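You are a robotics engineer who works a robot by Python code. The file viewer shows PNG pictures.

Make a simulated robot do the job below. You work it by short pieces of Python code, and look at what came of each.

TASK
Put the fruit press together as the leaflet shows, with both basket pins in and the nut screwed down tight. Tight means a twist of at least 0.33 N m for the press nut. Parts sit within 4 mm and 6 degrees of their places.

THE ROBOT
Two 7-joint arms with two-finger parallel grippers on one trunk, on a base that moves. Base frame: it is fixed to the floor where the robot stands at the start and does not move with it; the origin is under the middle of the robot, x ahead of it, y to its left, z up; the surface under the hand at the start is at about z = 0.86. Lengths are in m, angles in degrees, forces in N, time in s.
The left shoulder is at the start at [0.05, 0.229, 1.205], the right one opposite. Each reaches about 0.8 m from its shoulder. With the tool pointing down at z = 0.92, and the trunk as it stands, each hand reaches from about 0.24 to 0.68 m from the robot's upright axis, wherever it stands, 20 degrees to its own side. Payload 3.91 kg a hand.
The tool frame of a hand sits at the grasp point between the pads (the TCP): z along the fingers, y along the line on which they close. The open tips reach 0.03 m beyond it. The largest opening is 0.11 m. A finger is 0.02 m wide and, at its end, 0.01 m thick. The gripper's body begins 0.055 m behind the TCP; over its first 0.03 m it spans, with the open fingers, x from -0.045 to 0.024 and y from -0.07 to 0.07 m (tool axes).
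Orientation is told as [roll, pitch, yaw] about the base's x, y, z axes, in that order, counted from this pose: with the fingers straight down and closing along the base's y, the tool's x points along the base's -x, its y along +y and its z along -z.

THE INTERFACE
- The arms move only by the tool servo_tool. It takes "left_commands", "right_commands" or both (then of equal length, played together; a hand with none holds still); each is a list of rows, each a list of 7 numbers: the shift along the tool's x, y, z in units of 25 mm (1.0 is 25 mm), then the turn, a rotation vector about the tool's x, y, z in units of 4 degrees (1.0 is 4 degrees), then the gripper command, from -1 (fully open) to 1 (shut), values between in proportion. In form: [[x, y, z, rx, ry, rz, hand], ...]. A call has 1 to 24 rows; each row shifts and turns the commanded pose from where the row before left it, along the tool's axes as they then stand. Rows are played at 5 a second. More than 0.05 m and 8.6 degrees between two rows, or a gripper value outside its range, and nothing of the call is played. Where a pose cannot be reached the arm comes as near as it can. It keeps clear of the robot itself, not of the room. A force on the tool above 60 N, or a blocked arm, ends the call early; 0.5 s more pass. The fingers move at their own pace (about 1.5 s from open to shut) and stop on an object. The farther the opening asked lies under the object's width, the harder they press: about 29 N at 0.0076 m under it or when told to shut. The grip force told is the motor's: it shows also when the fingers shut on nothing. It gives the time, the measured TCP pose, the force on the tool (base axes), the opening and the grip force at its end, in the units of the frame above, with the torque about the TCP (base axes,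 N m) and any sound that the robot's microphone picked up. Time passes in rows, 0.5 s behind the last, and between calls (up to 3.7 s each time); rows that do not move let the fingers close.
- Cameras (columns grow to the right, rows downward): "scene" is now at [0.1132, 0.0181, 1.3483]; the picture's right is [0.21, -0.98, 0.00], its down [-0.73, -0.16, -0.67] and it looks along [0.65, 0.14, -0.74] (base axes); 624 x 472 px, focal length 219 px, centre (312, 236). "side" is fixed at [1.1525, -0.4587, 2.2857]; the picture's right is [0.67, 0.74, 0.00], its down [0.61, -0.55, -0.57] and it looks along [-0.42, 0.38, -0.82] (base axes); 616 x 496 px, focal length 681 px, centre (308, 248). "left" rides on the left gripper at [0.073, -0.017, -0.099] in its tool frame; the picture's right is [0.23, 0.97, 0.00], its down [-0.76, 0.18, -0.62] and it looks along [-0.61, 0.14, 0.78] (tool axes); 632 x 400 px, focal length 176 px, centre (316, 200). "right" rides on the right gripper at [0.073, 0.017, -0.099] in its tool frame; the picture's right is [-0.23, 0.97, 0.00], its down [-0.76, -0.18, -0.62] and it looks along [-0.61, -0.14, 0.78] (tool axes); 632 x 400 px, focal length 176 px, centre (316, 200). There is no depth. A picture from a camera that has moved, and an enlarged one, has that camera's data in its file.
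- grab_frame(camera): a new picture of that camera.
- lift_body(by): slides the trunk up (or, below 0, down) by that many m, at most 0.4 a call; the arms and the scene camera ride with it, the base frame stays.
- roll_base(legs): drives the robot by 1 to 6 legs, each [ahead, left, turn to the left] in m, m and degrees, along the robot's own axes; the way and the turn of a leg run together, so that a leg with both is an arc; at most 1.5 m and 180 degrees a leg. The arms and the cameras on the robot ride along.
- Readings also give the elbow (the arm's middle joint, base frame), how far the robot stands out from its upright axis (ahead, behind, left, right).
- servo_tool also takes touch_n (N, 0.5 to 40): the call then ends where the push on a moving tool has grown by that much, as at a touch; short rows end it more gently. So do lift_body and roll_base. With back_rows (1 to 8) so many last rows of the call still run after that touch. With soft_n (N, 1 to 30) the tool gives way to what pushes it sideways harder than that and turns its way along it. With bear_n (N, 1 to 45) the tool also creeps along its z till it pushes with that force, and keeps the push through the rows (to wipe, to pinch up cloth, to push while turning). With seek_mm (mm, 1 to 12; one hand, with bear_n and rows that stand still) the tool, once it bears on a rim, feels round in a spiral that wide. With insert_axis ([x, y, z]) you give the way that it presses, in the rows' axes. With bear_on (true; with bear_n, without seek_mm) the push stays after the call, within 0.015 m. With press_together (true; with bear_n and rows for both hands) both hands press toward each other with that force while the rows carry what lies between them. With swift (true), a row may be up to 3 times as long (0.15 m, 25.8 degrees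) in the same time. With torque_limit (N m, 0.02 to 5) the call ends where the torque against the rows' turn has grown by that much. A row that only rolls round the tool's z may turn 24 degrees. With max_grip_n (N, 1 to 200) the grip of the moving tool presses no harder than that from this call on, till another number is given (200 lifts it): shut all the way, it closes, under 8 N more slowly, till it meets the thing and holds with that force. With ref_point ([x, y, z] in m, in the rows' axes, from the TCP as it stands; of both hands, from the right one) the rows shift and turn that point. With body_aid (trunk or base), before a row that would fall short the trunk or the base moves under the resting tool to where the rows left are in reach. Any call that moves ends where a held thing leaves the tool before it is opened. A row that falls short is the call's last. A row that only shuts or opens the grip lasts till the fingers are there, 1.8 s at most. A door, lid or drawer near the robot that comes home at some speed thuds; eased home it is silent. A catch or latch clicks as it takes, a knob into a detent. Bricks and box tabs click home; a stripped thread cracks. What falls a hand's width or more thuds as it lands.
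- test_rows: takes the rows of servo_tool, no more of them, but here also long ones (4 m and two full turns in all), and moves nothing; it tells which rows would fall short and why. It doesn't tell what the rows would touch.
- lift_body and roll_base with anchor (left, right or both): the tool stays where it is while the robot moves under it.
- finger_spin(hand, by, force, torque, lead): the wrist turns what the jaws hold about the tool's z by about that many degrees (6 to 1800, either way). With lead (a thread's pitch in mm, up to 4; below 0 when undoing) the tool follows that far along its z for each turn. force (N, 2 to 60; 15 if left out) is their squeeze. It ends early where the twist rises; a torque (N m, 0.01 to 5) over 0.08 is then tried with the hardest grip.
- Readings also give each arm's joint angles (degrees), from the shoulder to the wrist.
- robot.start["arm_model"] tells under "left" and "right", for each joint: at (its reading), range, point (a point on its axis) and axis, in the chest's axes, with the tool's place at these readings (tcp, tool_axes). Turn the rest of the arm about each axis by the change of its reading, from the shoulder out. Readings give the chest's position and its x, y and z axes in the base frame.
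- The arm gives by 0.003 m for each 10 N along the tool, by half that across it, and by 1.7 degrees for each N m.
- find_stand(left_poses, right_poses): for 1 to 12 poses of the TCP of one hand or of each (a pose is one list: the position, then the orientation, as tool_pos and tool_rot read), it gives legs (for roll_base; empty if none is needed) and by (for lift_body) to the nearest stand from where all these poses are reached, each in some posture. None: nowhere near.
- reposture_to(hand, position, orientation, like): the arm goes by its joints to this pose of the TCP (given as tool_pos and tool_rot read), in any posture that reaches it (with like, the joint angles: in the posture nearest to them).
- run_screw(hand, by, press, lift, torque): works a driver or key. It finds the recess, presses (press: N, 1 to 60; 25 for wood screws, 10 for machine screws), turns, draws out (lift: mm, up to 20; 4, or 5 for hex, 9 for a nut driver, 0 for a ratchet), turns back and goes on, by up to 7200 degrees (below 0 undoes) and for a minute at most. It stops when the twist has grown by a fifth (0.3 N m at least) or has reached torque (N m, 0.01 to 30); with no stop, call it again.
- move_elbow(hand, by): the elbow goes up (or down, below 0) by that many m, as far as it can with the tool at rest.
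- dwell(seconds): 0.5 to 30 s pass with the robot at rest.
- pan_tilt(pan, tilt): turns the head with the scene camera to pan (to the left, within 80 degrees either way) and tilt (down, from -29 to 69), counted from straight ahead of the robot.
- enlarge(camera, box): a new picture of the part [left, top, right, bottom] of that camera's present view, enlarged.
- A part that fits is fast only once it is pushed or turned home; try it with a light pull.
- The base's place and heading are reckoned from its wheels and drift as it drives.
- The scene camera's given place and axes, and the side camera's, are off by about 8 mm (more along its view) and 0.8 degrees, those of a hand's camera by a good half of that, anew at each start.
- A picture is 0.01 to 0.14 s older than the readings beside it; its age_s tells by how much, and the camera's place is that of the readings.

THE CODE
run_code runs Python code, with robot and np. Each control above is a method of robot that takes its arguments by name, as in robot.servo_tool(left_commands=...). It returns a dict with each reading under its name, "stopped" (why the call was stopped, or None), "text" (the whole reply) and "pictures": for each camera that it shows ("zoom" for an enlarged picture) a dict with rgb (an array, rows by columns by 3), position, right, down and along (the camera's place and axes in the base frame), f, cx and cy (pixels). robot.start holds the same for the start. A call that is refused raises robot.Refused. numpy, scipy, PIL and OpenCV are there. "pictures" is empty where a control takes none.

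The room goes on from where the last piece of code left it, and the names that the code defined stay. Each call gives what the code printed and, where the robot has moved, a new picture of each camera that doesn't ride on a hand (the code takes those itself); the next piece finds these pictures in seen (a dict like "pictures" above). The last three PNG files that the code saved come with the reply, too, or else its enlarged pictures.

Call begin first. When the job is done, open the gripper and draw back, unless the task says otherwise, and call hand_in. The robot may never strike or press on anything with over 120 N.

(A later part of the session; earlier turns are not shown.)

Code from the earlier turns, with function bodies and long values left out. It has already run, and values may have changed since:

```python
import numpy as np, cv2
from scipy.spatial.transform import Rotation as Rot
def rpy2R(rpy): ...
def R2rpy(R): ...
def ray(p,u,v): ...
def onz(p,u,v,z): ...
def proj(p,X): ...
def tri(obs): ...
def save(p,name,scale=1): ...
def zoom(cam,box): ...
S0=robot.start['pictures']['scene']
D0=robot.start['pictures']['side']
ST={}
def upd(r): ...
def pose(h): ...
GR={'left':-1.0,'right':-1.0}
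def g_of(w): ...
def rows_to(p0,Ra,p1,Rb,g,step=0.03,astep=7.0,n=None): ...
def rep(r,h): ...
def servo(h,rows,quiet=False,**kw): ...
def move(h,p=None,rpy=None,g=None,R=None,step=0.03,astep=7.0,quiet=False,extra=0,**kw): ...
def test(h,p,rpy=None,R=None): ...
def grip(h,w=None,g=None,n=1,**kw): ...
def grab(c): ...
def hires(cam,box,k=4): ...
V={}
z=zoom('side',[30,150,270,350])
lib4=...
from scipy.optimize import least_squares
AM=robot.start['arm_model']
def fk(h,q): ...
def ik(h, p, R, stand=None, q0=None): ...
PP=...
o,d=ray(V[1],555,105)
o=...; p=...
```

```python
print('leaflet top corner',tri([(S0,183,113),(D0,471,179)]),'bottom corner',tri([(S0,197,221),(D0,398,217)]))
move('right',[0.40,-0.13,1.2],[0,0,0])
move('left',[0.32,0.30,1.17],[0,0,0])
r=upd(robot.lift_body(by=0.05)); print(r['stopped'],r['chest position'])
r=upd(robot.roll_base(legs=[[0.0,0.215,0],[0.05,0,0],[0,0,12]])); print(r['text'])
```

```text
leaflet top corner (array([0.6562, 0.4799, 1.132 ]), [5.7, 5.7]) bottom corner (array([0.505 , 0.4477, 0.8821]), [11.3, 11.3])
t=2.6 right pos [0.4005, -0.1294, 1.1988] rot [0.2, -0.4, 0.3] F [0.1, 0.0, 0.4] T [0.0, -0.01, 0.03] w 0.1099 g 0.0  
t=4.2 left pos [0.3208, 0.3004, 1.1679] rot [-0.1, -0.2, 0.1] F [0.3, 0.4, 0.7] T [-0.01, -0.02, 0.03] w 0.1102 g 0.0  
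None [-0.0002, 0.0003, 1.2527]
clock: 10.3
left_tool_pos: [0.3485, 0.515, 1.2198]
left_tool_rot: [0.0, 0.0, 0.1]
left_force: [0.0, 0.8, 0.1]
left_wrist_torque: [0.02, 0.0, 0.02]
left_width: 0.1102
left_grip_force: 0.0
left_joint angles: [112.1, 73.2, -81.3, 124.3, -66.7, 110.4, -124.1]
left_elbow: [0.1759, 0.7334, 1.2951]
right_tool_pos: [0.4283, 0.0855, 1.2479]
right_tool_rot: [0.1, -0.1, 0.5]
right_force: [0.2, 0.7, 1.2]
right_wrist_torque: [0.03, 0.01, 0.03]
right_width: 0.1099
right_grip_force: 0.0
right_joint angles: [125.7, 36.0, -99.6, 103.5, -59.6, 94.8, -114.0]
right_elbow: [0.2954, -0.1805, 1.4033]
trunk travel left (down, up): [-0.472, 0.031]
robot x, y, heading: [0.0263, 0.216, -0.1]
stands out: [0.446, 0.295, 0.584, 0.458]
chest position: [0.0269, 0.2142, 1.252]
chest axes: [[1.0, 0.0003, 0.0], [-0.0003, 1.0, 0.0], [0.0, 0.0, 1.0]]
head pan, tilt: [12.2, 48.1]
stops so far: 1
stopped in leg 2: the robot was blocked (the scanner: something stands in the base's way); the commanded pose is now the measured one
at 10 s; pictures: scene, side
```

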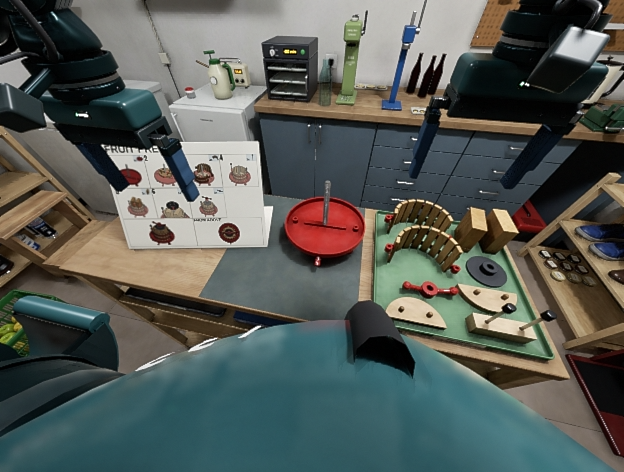

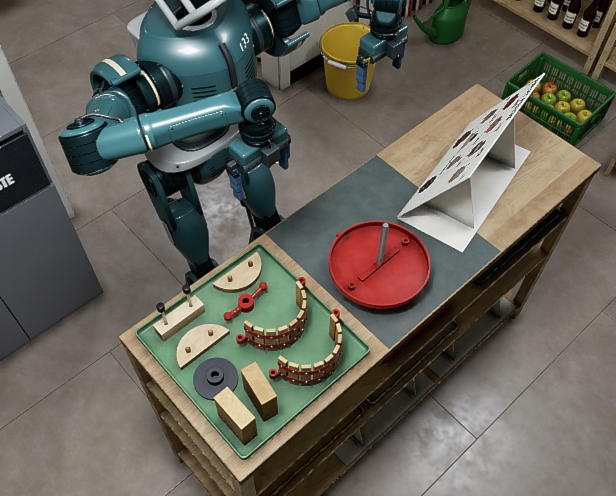

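```python
for stand in [(0.02,0.216,20,1.25),(0.02,0.216,30,1.25),(0.02,0.28,25,1.25),(0.02,0.26,35,1.25)]:
    print(stand)
    for k,(p,o) in PP.items(): print('  ',k,*ik('right',p,rpy2R(o),stand))
    print('   left hold',*ik('left',[0.50,0.34,0.95],rpy2R([0,0,60]),stand))
z=zoom('scene',[105,135,275,255]); save(z,'a.png',1.5)
```

```text
(0.02, 0.216, 20, 1.25)
   bd1 0.0 [  74.   79. -106.  134. -116.   70. -100.]
   pinR 0.0 [  73.  118.  -92.  123.  -93.   71. -155.]
   blk 9.4 [  78.   70.  -89.   59.  -90.   78. -169.]
   basB 0.0 [  86.   47. -101.   54.  -84.   76.  117.]
   basBhi 0.0 [102.  48. -99.  55. -83.  95. 117.]
   far 0.0 [  89.    5. -106.   23.  -75.   83.  127.]
   farhi 0.0 [  99.    3. -103.   18.  -76.   94.  125.]
   pinL 0.0 [ 100.    5.  -93.   46.  -81.   95. -118.]
   nut 0.0 [ 101.   23.  -91.   68.  -82.   97. -115.]
   fartilt 15.2 [  80.   -1.  -92.    7.  -78.   98. -151.]
   left hold 0.0 [  83.    0. -101.   66.  -92.   77.  -74.]
(0.02, 0.216, 30, 1.25)
   bd1 0.0 [  63.   95. -102.  140. -120.   64.  -99.]
   pinR 0.0 [  72.  135.  -98.  125.  -91.   67. -161.]
   blk 8.6 [  40.   86.  -51.   66.  -90.   78. -169.]
   basB 0.0 [ 83.  66. -97.  67. -87.  76. 121.]
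   basBhi 0.0 [100.  67. -91.  68. -89.  99. 121.]
   far 0.0 [  94.   29. -109.   52.  -76.   79.  141.]
   farhi 0.0 [ 106.   28. -111.   50.  -71.   89.  139.]
   pinL 0.0 [ 100.   24.  -92.   65.  -83.   95. -109.]
   nut 0.0 [ 100.   40.  -89.   81.  -83.   98. -108.]
   fartilt 0.0 [  78.   23.  -89.   34.  -77.   98. -139.]
   left hold 0.0 [ 80. -15. -99.  49. -93.  79. -84.]
(0.02, 0.28, 25, 1.25)
   bd1 0.0 [  62.  100. -100.  135. -115.   61. -113.]
   pinR 0.0 [  1. 134. -73. 114. -31.  25. 156.]
   blk 1.3 [ 107.   71. -144.   44.  -57.   69.  169.]
   basB 0.0 [ 84.  62. -99.  58. -85.  76. 111.]
   basBhi 0.0 [101.  63. -93.  60. -89.  98. 112.]
   far 0.0 [  93.   31. -107.   54.  -79.   80.  136.]
   farhi 0.0 [ 105.   30. -109.   53.  -73.   90.  135.]
   pinL 0.0 [ 100.   27.  -91.   71.  -83.   96. -111.]
   nut 0.0 [ 100.   43.  -89.   84.  -84.   99. -113.]
   fartilt 0.0 [  78.   24.  -89.   37.  -78.   99. -142.]
   left hold 0.0 [ 79. -17. -97.  51. -96.  80. -76.]
(0.02, 0.26, 35, 1.25)
   bd1 0.0 [  54.  111. -101.  140. -120.   52. -107.]
   pinR 0.0 [ 16. 138. -94. 117. -34.  24. 154.]
   blk 0.0 [-21. 104. -27.  56. -47.  61. 169.]
   basB 0.0 [ 80.  78. -95.  70. -87.  75. 116.]
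   basBhi 0.0 [ 96.  79. -84.  71. -93. 102. 116.]
   far 0.0 [  92.   48. -101.   67.  -85.   82.  144.]
   farhi 0.0 [ 105.   47. -103.   66.  -80.   93.  143.]
   pinL 0.0 [ 100.   41.  -90.   81.  -84.   97. -105.]
   nut 0.0 [  99.   56.  -86.   93.  -84.  101. -108.]
   fartilt 0.0 [  76.   42.  -87.   55.  -76.   96. -134.]
   left hold 23.9 [  74.  -20.  -90.   53. -106.   79.  -82.]
at 10 s; pictures: a.png
```

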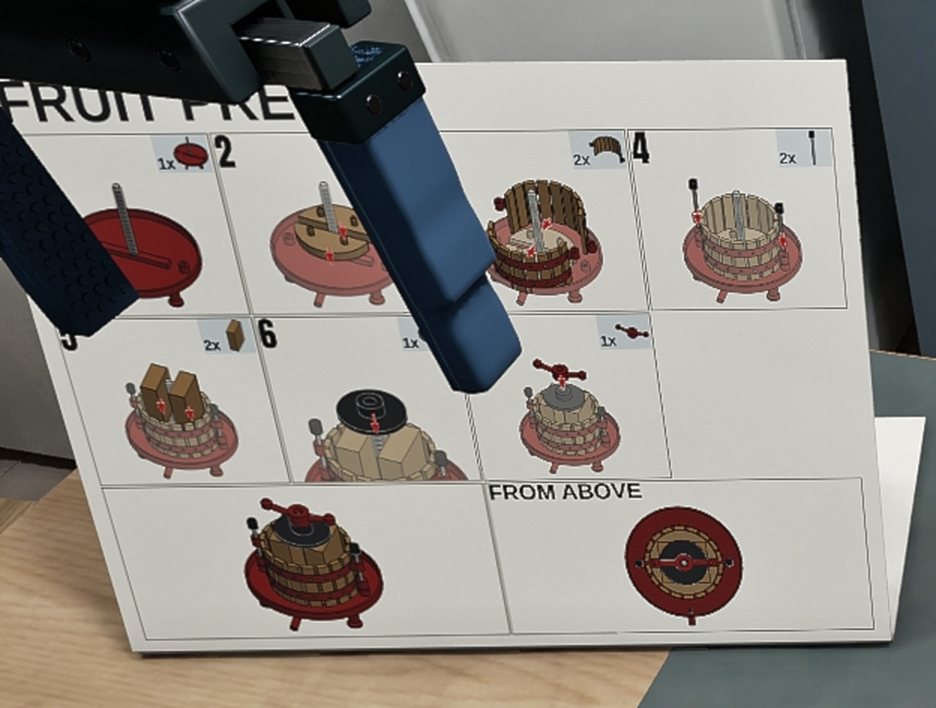

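```python
move('left',[0.47,0.60,1.10],[0,-15,0])
p=grab('left'); save(np.rot90(p['rgb'],2),'a.png',1.5)
H=hires('left',[170,40,500,230],5); save(np.rot90(H['rgb'],2),'b.png')
```

```text
t=12.2 left pos [0.4706, 0.5997, 1.0964] rot [0.2, -14.6, 0.0] F [-0.3, 0.1, 0.2] T [0.01, 0.0, -0.02] w 0.1102 g 0.1
at 12 s; pictures: scene, side, a.png, b.png
```

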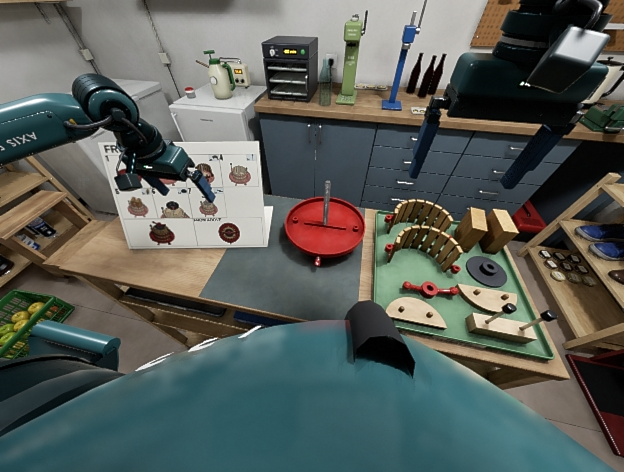

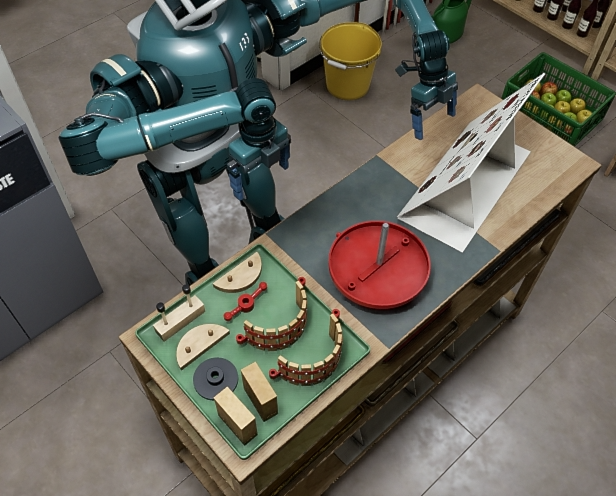

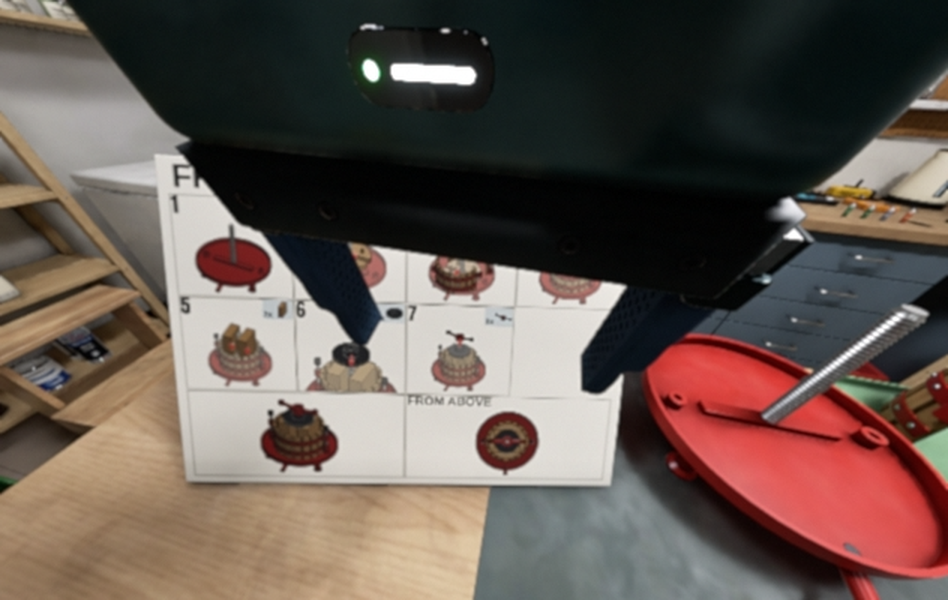

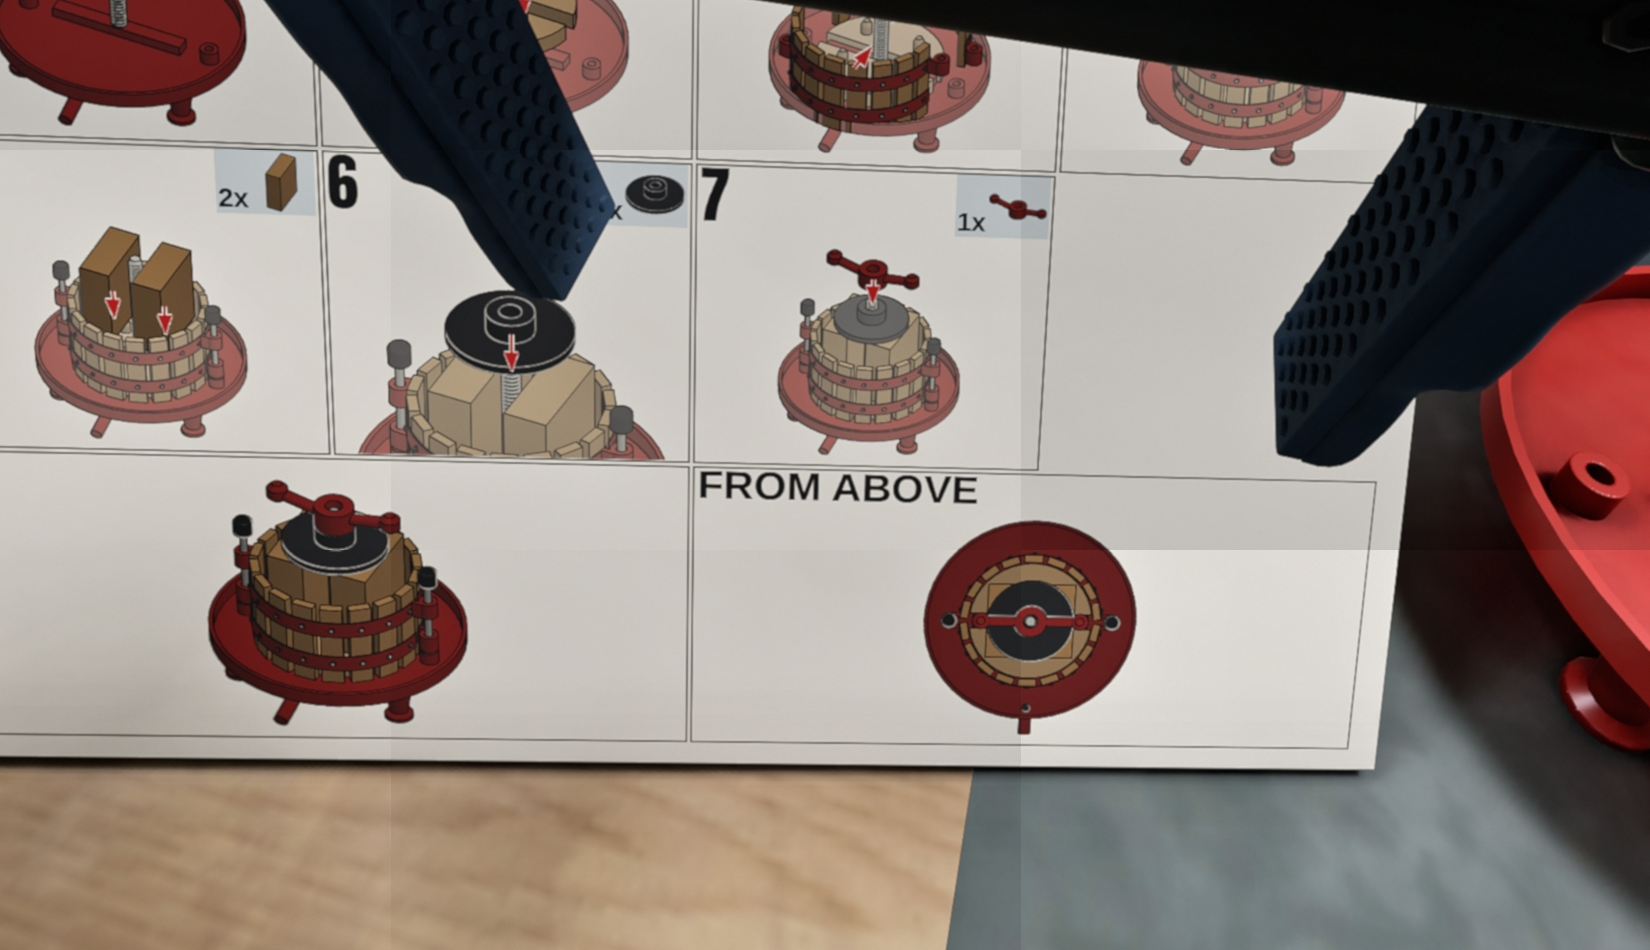

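```python
z=zoom('left',[270,82,318,130]); save(np.rot90(z['rgb'],2),'c.png',2)
move('left',[0.51,0.60,1.15],[0,-25,0])
H=hires('left',[200,90,480,230],6); save(np.rot90(H['rgb'],2),'b.png')
```

```text
t=13.1 left pos [0.5081, 0.6, 1.1534] rot [-0.3, -25.2, 0.1] F [0.1, 0.2, -0.9] T [0.01, -0.01, 0.0] w 0.1102 g 0.0
at 13 s; pictures: scene, side, c.png, b.png
```

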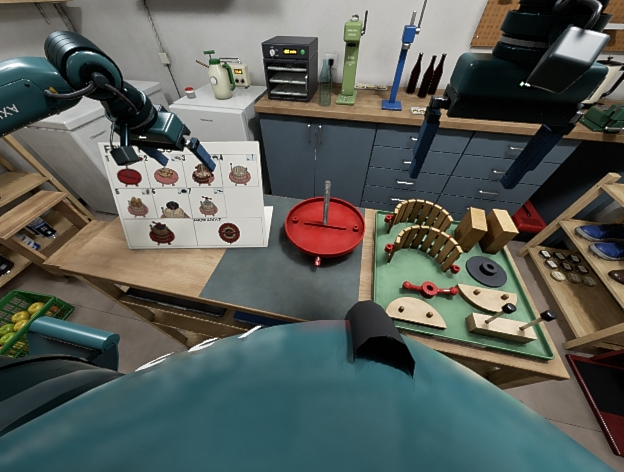

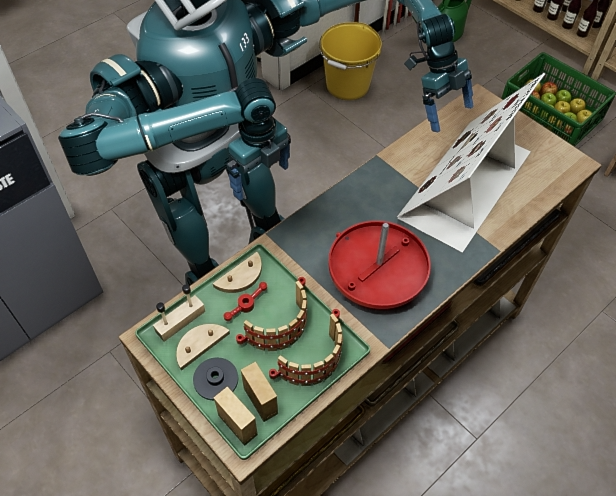

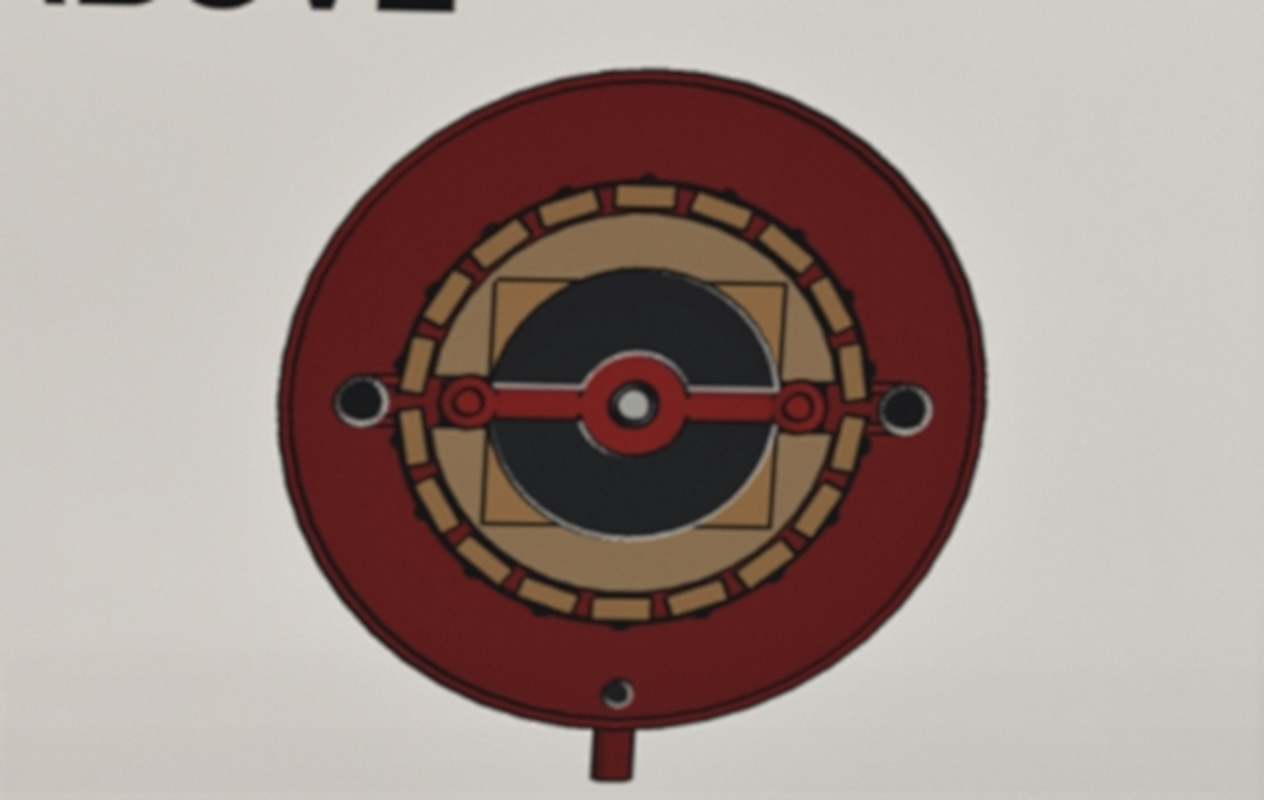

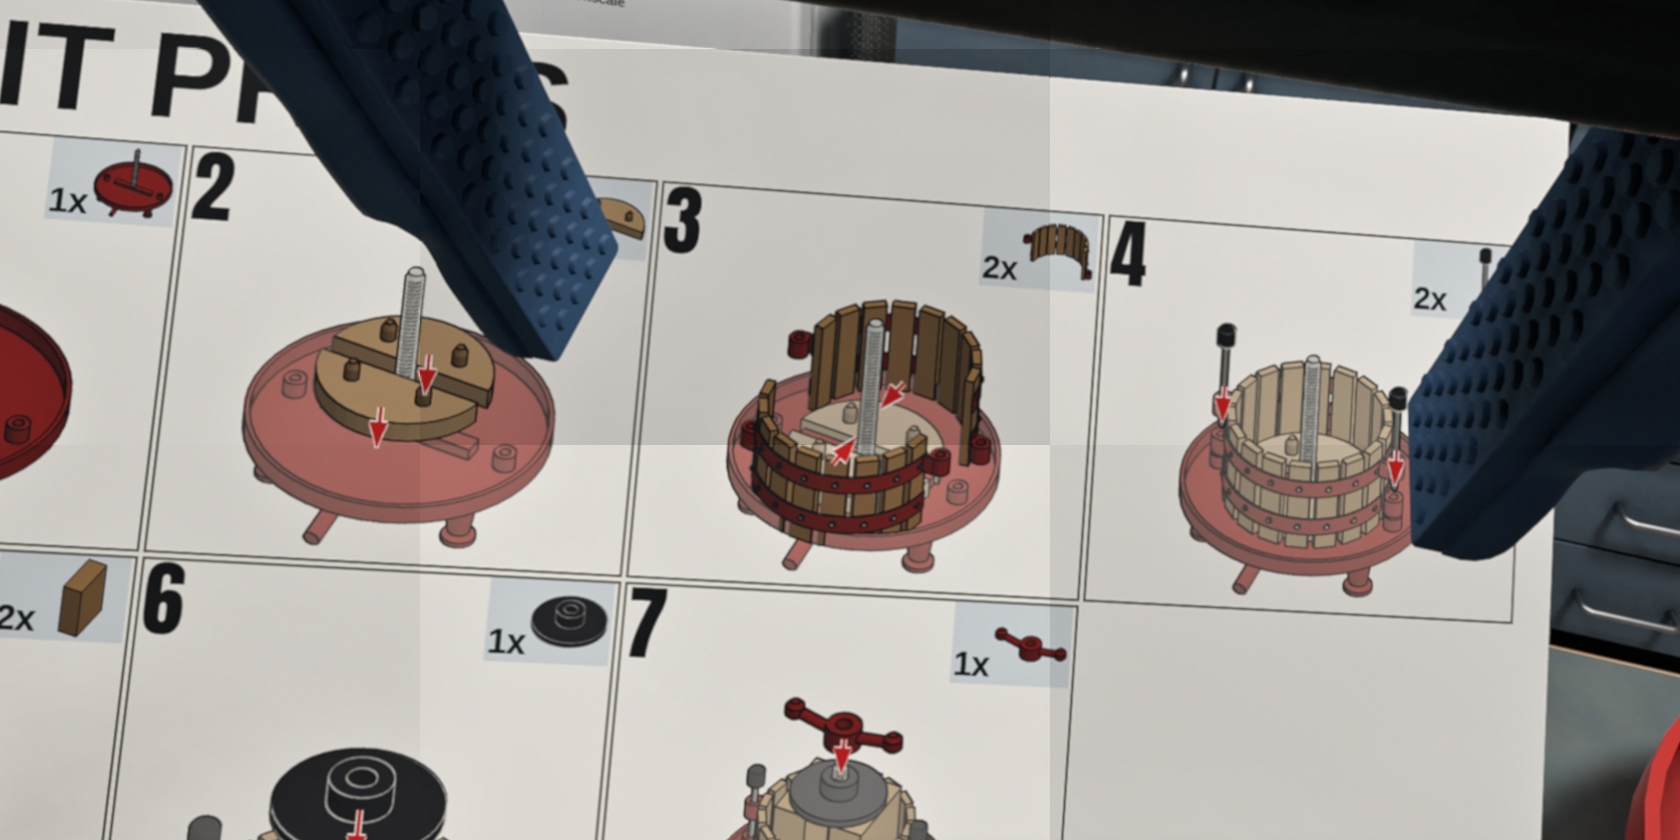

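```python
move('left',[0.36,0.48,1.22],[0,0,0])
r=upd(robot.roll_base(legs=[[0,0,25]])); print(r['text'])
r=upd(robot.pan_tilt(pan=-22,tilt=48)); print(r['stopped'])
```

```text
t=15.1 left pos [0.3613, 0.4808, 1.2176] rot [0.0, -0.3, 0.1] F [0.5, -0.1, 1.0] T [0.01, -0.02, 0.02] w 0.1102 g 0.2  
clock: 16.6
left_tool_pos: [0.216, 0.598, 1.2159]
left_tool_rot: [-0.1, -0.4, 25.1]
left_force: [-0.2, -0.1, 0.1]
left_wrist_torque: [-0.02, 0.02, -0.02]
left_width: 0.1102
left_grip_force: 0.2
left_joint angles: [111.5, 66.5, -81.6, 123.4, -66.7, 107.9, -118.7]
left_elbow: [-0.026, 0.7482, 1.3068]
right_tool_pos: [0.4448, 0.2688, 1.25]
right_tool_rot: [-0.1, -0.1, 25.4]
right_force: [-0.1, -0.1, 0.7]
right_wrist_torque: [-0.01, -0.04, 0.01]
right_width: 0.1099
right_grip_force: 0.3
right_joint angles: [125.8, 35.9, -99.6, 103.3, -59.5, 95.0, -114.0]
right_elbow: [0.4351, -0.0324, 1.4006]
trunk travel left (down, up): [-0.471, 0.032]
robot x, y, heading: [0.0248, 0.2148, 25.1]
stands out: [0.446, 0.295, 0.57, 0.457]
chest position: [0.0281, 0.2152, 1.2513]
chest axes: [[0.9061, 0.423, 0.0001], [-0.423, 0.9061, -0.0007], [-0.0004, 0.0006, 1.0]]
head pan, tilt: [12.2, 48.1]
stops so far: 1
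None
at 18 s; pictures: scene, side
```

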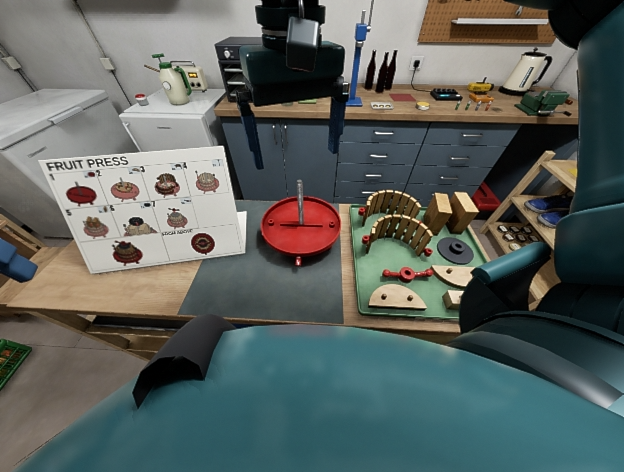

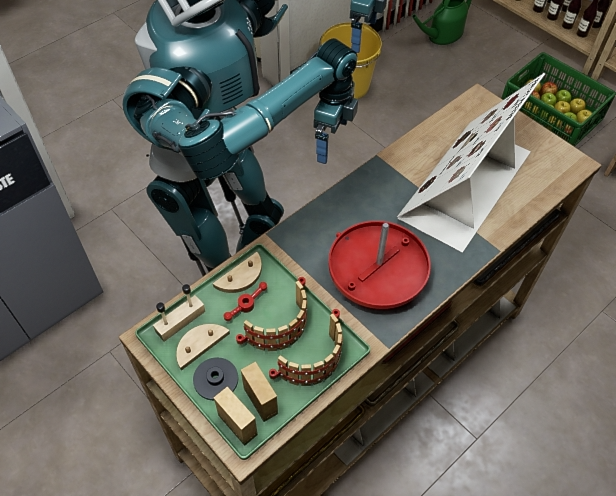

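```python
def view(h,pts,k=4,pad=14):
    p=grab(h); uv=proj(p,np.array(pts)); b=[uv[:,0].min()-pad,uv[:,1].min()-pad,uv[:,0].max()+pad,min(uv[:,1].max()+pad,275)]
    return hires(h,b,k)
def boxpts(lo,hi): return [[x,y,z] for x in(lo[0],hi[0]) for y in(lo[1],hi[1]) for z in (lo[2],hi[2])]
V={}
move('right',[0.55,0.26,1.16],[0,0,10])
V[0]=hires('right',[60,0,534,240],4); save(V[0],'a.png',0.8)
move('right',[0.56,0.20,1.16],[0,0,75])
V[1]=hires('right',[158,0,632,240],4); save(V[1],'b.png',0.8)
```

```text
t=19.6 right pos [0.5495, 0.2593, 1.1586] rot [-0.1, 0.2, 10.3] F [0.8, 0.5, -0.6] T [-0.01, -0.02, -0.02] w 0.1099 g 0.0  
t=22.1 right pos [0.5586, 0.2064, 1.1608] rot [0.1, -0.3, 67.3] F [0.3, 0.4, -0.1] T [-0.01, 0.03, -0.02] w 0.1099 g 0.0
at 22 s; pictures: scene, side, a.png, b.png
```

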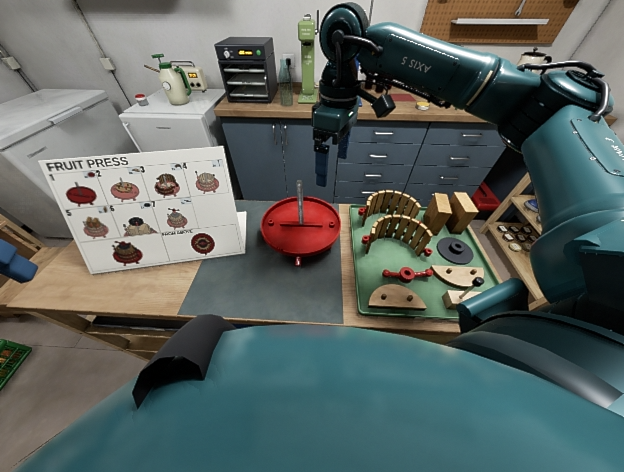

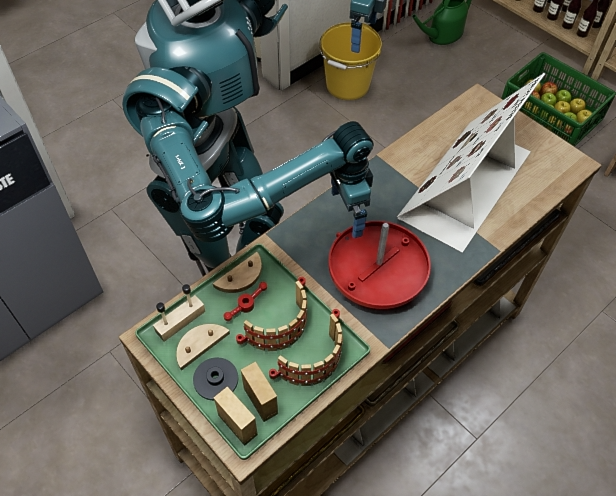

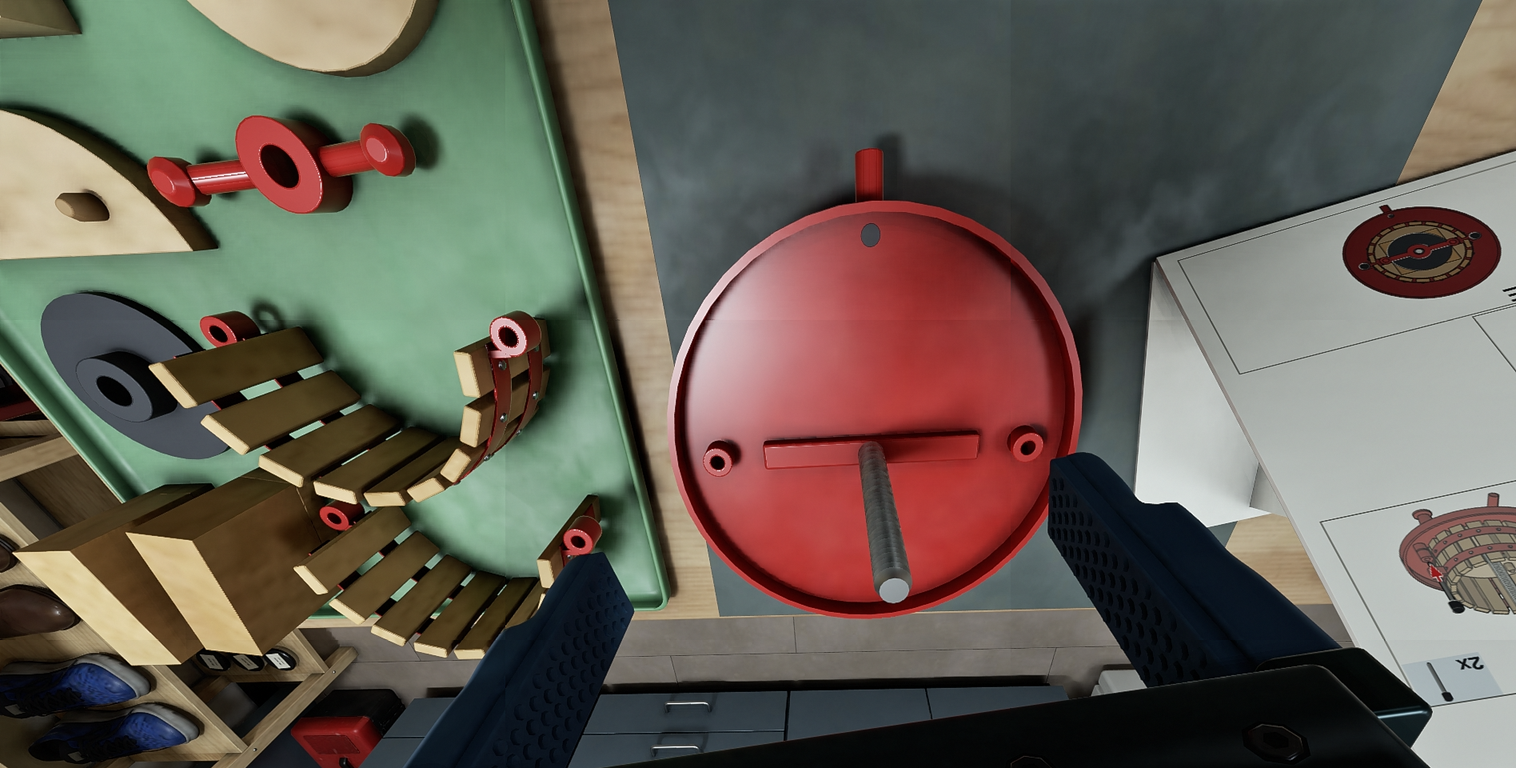

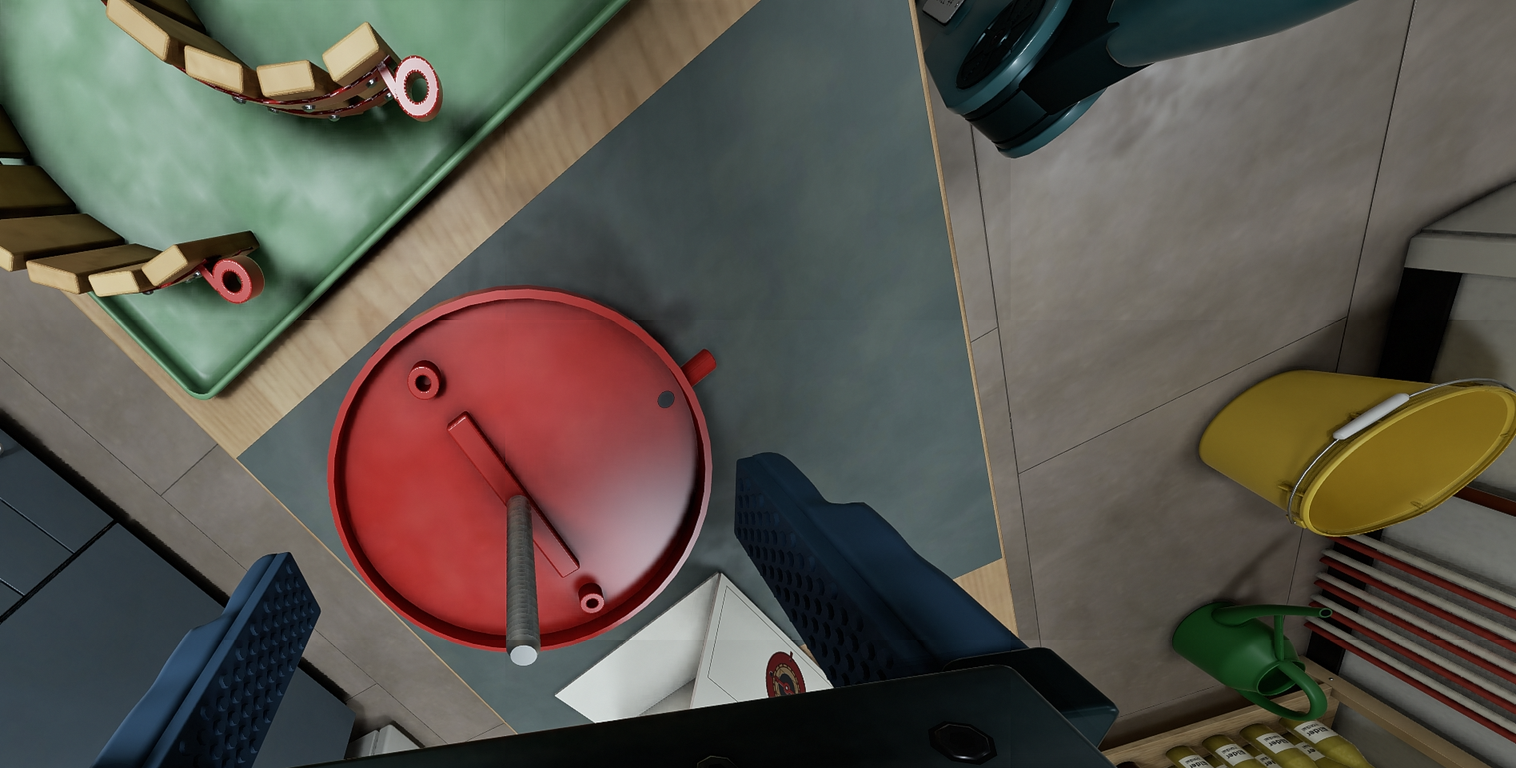

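```python
print(ST)
r=move('right',[0.60,0.30,1.16],[0,0,-30]); print(r['text'])
r=robot.dwell(seconds=0.5); upd(r); rep(r,'right')
```

```text
{'stopped': None, 'clock': 22.1, 'left_tool_pos': [0.2157, 0.5976, 1.2161], 'left_tool_rot': [0.0, -0.4, 25.2], 'left_force': [-0.1, -0.3, -0.6], 'left_wrist_torque': [0.0, 0.02, -0.01], 'left_width': 0.1102, 'left_grip_force': 0.1, 'left_joint angles': [111.5, 66.5, -81.7, 123.4, -66.8, 107.9, -118.6], 'left_elbow': [-0.0224, 0.749, 1.3061], 'right_tool_pos': [0.5586, 0.2064, 1.1608], 'right_tool_rot': [0.1, -0.3, 67.3], 'right_force': [0.3, 0.4, -0.1], 'right_wrist_torque': [-0.01, 0.03, -0.02], 'right_width': 0.1099, 'right_grip_force': 0.0, 'right_joint angles': [96.6, 47.2, -81.3, 95.8, -83.9, 102.7, -172.5], 'right_elbow': [0.4624, -0.0705, 1.2787], 'trunk travel left (down, up)': [-0.471, 0.032], 'robot x, y, heading': [0.0248, 0.2148, 25.2], 'stands out': [0.533, 0.295, 0.569, 0.509], 'chest position': [0.027, 0.2144, 1.2513], 'chest axes': [[0.9058, 0.4238, 0.0003], [-0.4238, 0.9058, -0.0002], [-0.0004, 0.0, 1.0]], 'head pan, tilt': [-21.9, 48.1], 'arm_model': {'left': {'at': [100.07, 43.29, -78.44, 96.17, -80.31, 107.39, -124.78], 'range': [[-66.0, 170.0], [-23.0, 147.0], [-147.0, 147.0], [2.0, 144.0], [-164.0, 164.0], [-115.0, 115.0], [-172.0, 172.0]], 'point': [[0.05, 0.1646, 0.0], [0.05, 0.229, 0.0], [0.1167, 0.2928, 0.0118], [0.2847, 0.4273, 0.0458], [0.3527, 0.3642, 0.0777], [0.464, 0.2046, 0.1387], [0.464, 0.2045, 0.0837]], 'axis': [[0.0, -1.0, 0.0], [-0.1749, 0.0, 0.9846], [-0.7167, -0.6856, -0.1273], [0.3066, -0.1459, -0.9406], [-0.5457, 0.7827, -0.2993], [0.8204, 0.5718, -0.0003], [0.0001, 0.0005, 1.0]], 'slides': [False, False, False, False, False, False, False], 'tcp': [0.464, 0.2045, -0.0513], 'tool_axes':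 [[-1.0, -0.0018, 0.0001], [-0.0018, 1.0, -0.0005], [-0.0001, -0.0005, -1.0]]}, 'right': {'at': [126.34, 31.01, -98.48, 99.16, -57.8, 95.7, -112.47], 'range': [[-66.0, 170.0], [-23.0, 147.0], [-147.0, 147.0], [2.0, 144.0], [-164.0, 164.0], [-115.0, 115.0], [-172.0, 172.0]], 'point': [[0.05, -0.1646, 0.0], [0.05, -0.229, 0.0], [0.1142, -0.2769, 0.0472], [0.274, -0.3718, 0.1611], [0.3258, -0.291, 0.1813], [0.4037, -0.1036, 0.2017], [0.4037, -0.1036, 0.1467]], 'axis': [[0.0, -1.0, 0.0], [0.5926, 0.0, -0.8055], [0.6903, -0.5152, 0.5079], [-0.5249, 0.1264, 0.8417], [0.3816, 0.9189, 0.1], [-0.9235, 0.3836, -0.0005], [0.0007, 0.0004, -1.0]], 'slides': [False, False, False, False, False, False, False], 'tcp': [0.4038, -0.1035, 0.0117], 'tool_axes': [[-1.0, 0.0016, -0.0007], [0.0016, 1.0, 0.0004], [0.0007, 0.0004, -1.0]]}}, "right joints allow a turn about the tool's z of": [340.0, 0.0], "left joints allow a turn about the tool's z of": [50.0, -290.0], 'stops so far': 1, 'stopped in leg 2': "the robot was blocked (the scanner: something stands in the base's way); the commanded pose is now the measured one", 'right hand out of reach, approached as far as the arm can': 'row 10 (row 10: joint 7 at its end (1 is at the shoulder); short by 0.005 m and 6.0 degrees)'}
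t=25.4 right pos [0.5999, 0.3002, 1.1578] rot [-0.1, 0.0, -30.3] F [0.4, 0.4, -0.2] T [0.01, 0.03, 0.02] w 0.1099 g 0.0  
clock: 25.4
left_tool_pos: [0.2162, 0.5975, 1.2161]
left_tool_rot: [0.0, -0.4, 25.2]
left_force: [0.1, 0.5, 0.5]
left_wrist_torque: [-0.02, 0.04, 0.0]
left_width: 0.1102
left_grip_force: 0.0
left_joint angles: [111.5, 66.4, -81.7, 123.4, -66.8, 107.9, -118.6]
left_elbow: [-0.0224, 0.749, 1.3061]
right_tool_pos: [0.5999, 0.3002, 1.1578]
right_tool_rot: [-0.1, 0.0, -30.3]
right_force: [0.4, 0.4, -0.2]
right_wrist_torque: [0.01, 0.03, 0.02]
right_width: 0.1099
right_grip_force: 0.0
right_joint angles: [97.2, 28.0, -83.9, 71.6, -86.8, 101.0, -80.4]
right_elbow: [0.4777, 0.0308, 1.29]
right joints allow a turn about the tool's z of: [250.0, -90.0]
trunk travel left (down, up): [-0.471, 0.032]
robot x, y, heading: [0.0248, 0.2148, 25.2]
stands out: [0.619, 0.295, 0.569, 0.423]
chest position: [0.0274, 0.2143, 1.2513]
chest axes: [[0.9058, 0.4238, 0.0], [-0.4238, 0.9058, 0.0001], [0.0001, 0.0, 1.0]]
head pan, tilt: [-21.9, 48.1]
stops so far: 1
t=25.9 right pos [0.5995, 0.3001, 1.1581] rot [-0.2, -0.2, -29.9] F [-0.2, -0.3, 0.4] T [0.02, -0.02, 0.02] w 0.1099 g 0.1
at 26 s; pictures: scene, side
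```

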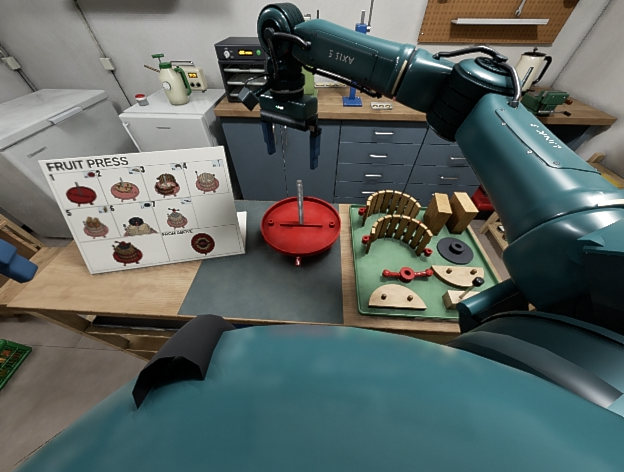

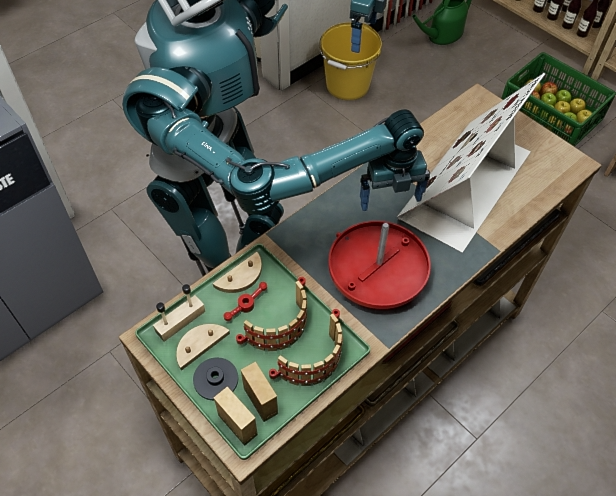

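```python
KNOWN=set(robot.start.keys())|{"right joints allow a turn about the tool's z of","left joints allow a turn about the tool's z of",'stops so far'}
def rep(r,h):
    print('t=%.1f'%r['clock'],h,'pos',r[h+'_tool_pos'],'rot',r[h+'_tool_rot'],'F',r[h+'_force'],'T',r[h+'_wrist_torque'],'w',r[h+'_width'],'g',r[h+'_grip_force'],'STOP:' if r['stopped'] else '',r['stopped'] or '')
    for k in r:
        if k not in KNOWN: print('   *',k,':',r[k])
def servo(h,rows,quiet=False,**kw):
    r=upd(robot.servo_tool(**{h+'_commands':rows},**kw))
    GR[h]=rows[-1][6]
    if not quiet or r['stopped'] or any(k not in KNOWN for k in r): rep(r,h)
    return r
def dwell(h='right',s=0.5,quiet=False):
    r=upd(robot.dwell(seconds=s))
    if not quiet: rep(r,h)
    return r
move('right',[0.60,0.33,1.16],[0,0,-90]); dwell()
V[2]=hires('right',[130,0,604,240],4); save(V[2],'a.png',0.8)
move('right',[0.60,0.22,1.16],[0,0,-170]); dwell()
V[3]=hires('right',[130,0,604,240],4); save(V[3],'b.png',0.8)
```

```text
t=28.1 right pos [0.6018, 0.3308, 1.1597] rot [-0.2, 0.1, -90.1] F [0.6, 0.4, -0.3] T [0.02, -0.01, 0.02] w 0.1099 g 0.0  
t=28.6 right pos [0.6013, 0.3306, 1.1598] rot [-0.1, 0.2, -89.9] F [0.0, -0.1, 0.9] T [0.0, 0.01, 0.0] w 0.1099 g 0.0  
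   * left_mean force : [0.01, 0.12, -0.19]
   * right_mean force : [-0.11, -0.06, 0.11]
t=31.3 right pos [0.5979, 0.2192, 1.1601] rot [0.0, 0.4, -170.1] F [0.1, 0.6, 0.4] T [0.01, 0.01, 0.01] w 0.1099 g 0.1  
t=31.8 right pos [0.5981, 0.2194, 1.1599] rot [0.0, 0.2, -169.9] F [-0.7, -0.5, 1.1] T [-0.02, -0.01, 0.01] w 0.1099 g 0.1  
   * left_mean force : [-0.43, -0.09, -0.01]
   * right_mean force : [-0.22, 0.13, 0.17]
at 32 s; pictures: scene, side, a.png, b.png
```

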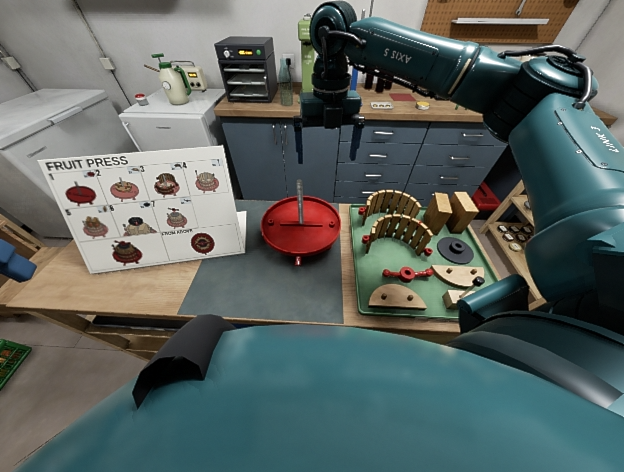

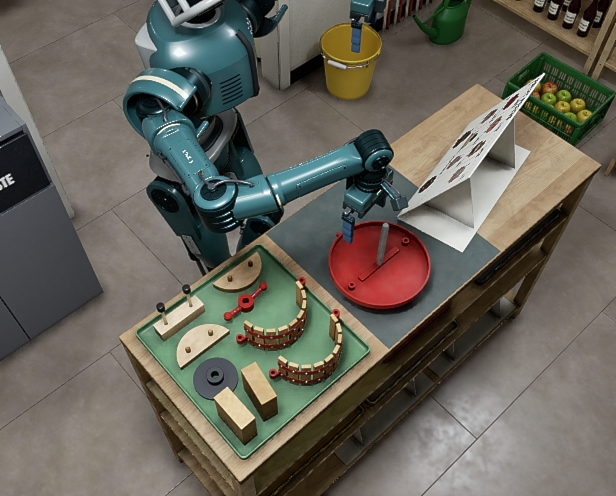

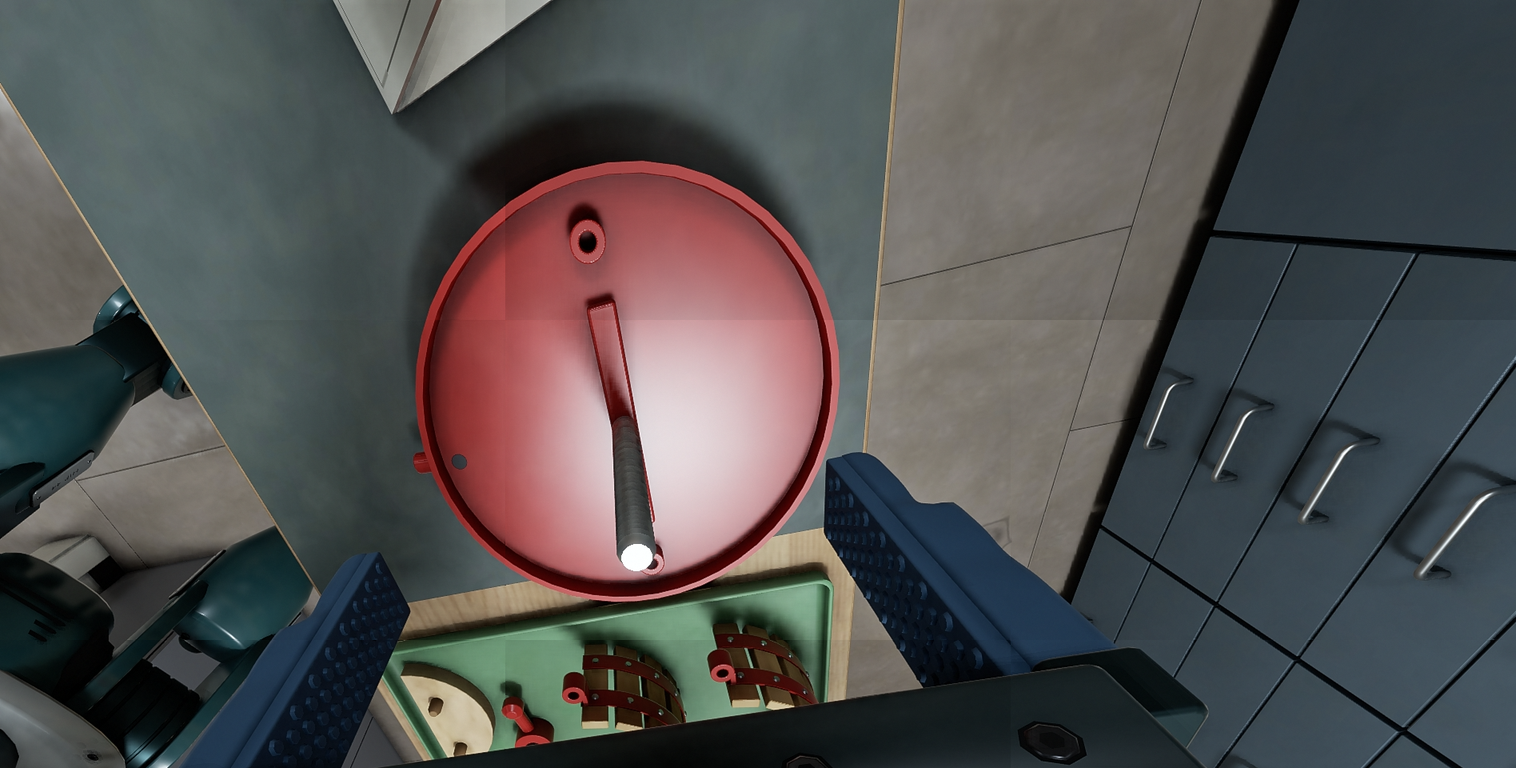

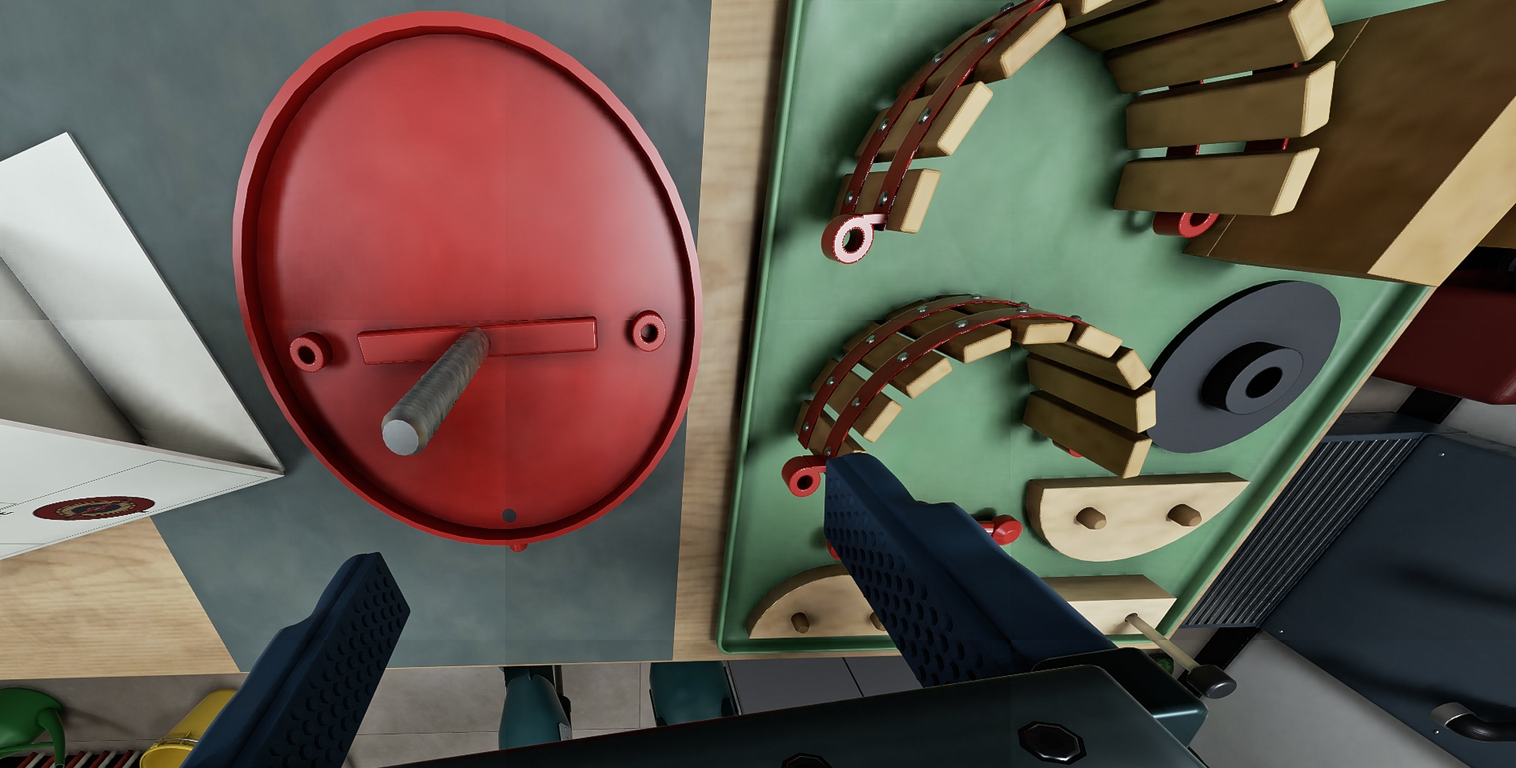

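```python
KNOWN|={'left_mean force','right_mean force'}
def dwell(h='right',s=0.5,quiet=False):
    r=upd(robot.dwell(seconds=s))
    if not quiet: rep(r,h); print('   meanF',r[h+'_mean force'])
    return r
move('right',[0.55,0.04,1.12],[0,0,-100]); dwell(quiet=True)
V[4]=hires('right',[80,0,554,240],4); save(V[4],'a.png',0.8)
move('right',[0.50,-0.07,1.10],[0,0,-15]); dwell(quiet=True)
V[5]=hires('right',[80,0,554,240],4); save(V[5],'b.png',0.8)
print(ST['right_joint angles'])
```

```text
t=34.4 right pos [0.5506, 0.0391, 1.1204] rot [-0.3, 0.0, -100.1] F [0.2, -0.1, -0.2] T [0.02, 0.0, -0.01] w 0.1099 g 0.1  
t=38.0 right pos [0.4999, -0.0697, 1.1001] rot [-0.2, -0.6, -15.3] F [-0.3, -0.4, -0.5] T [0.01, -0.01, 0.01] w 0.1099 g 0.1  
[89.0, 99.1, -80.5, 118.6, -86.3, 97.3, -119.8]
at 38 s; pictures: scene, side, a.png, b.png
```

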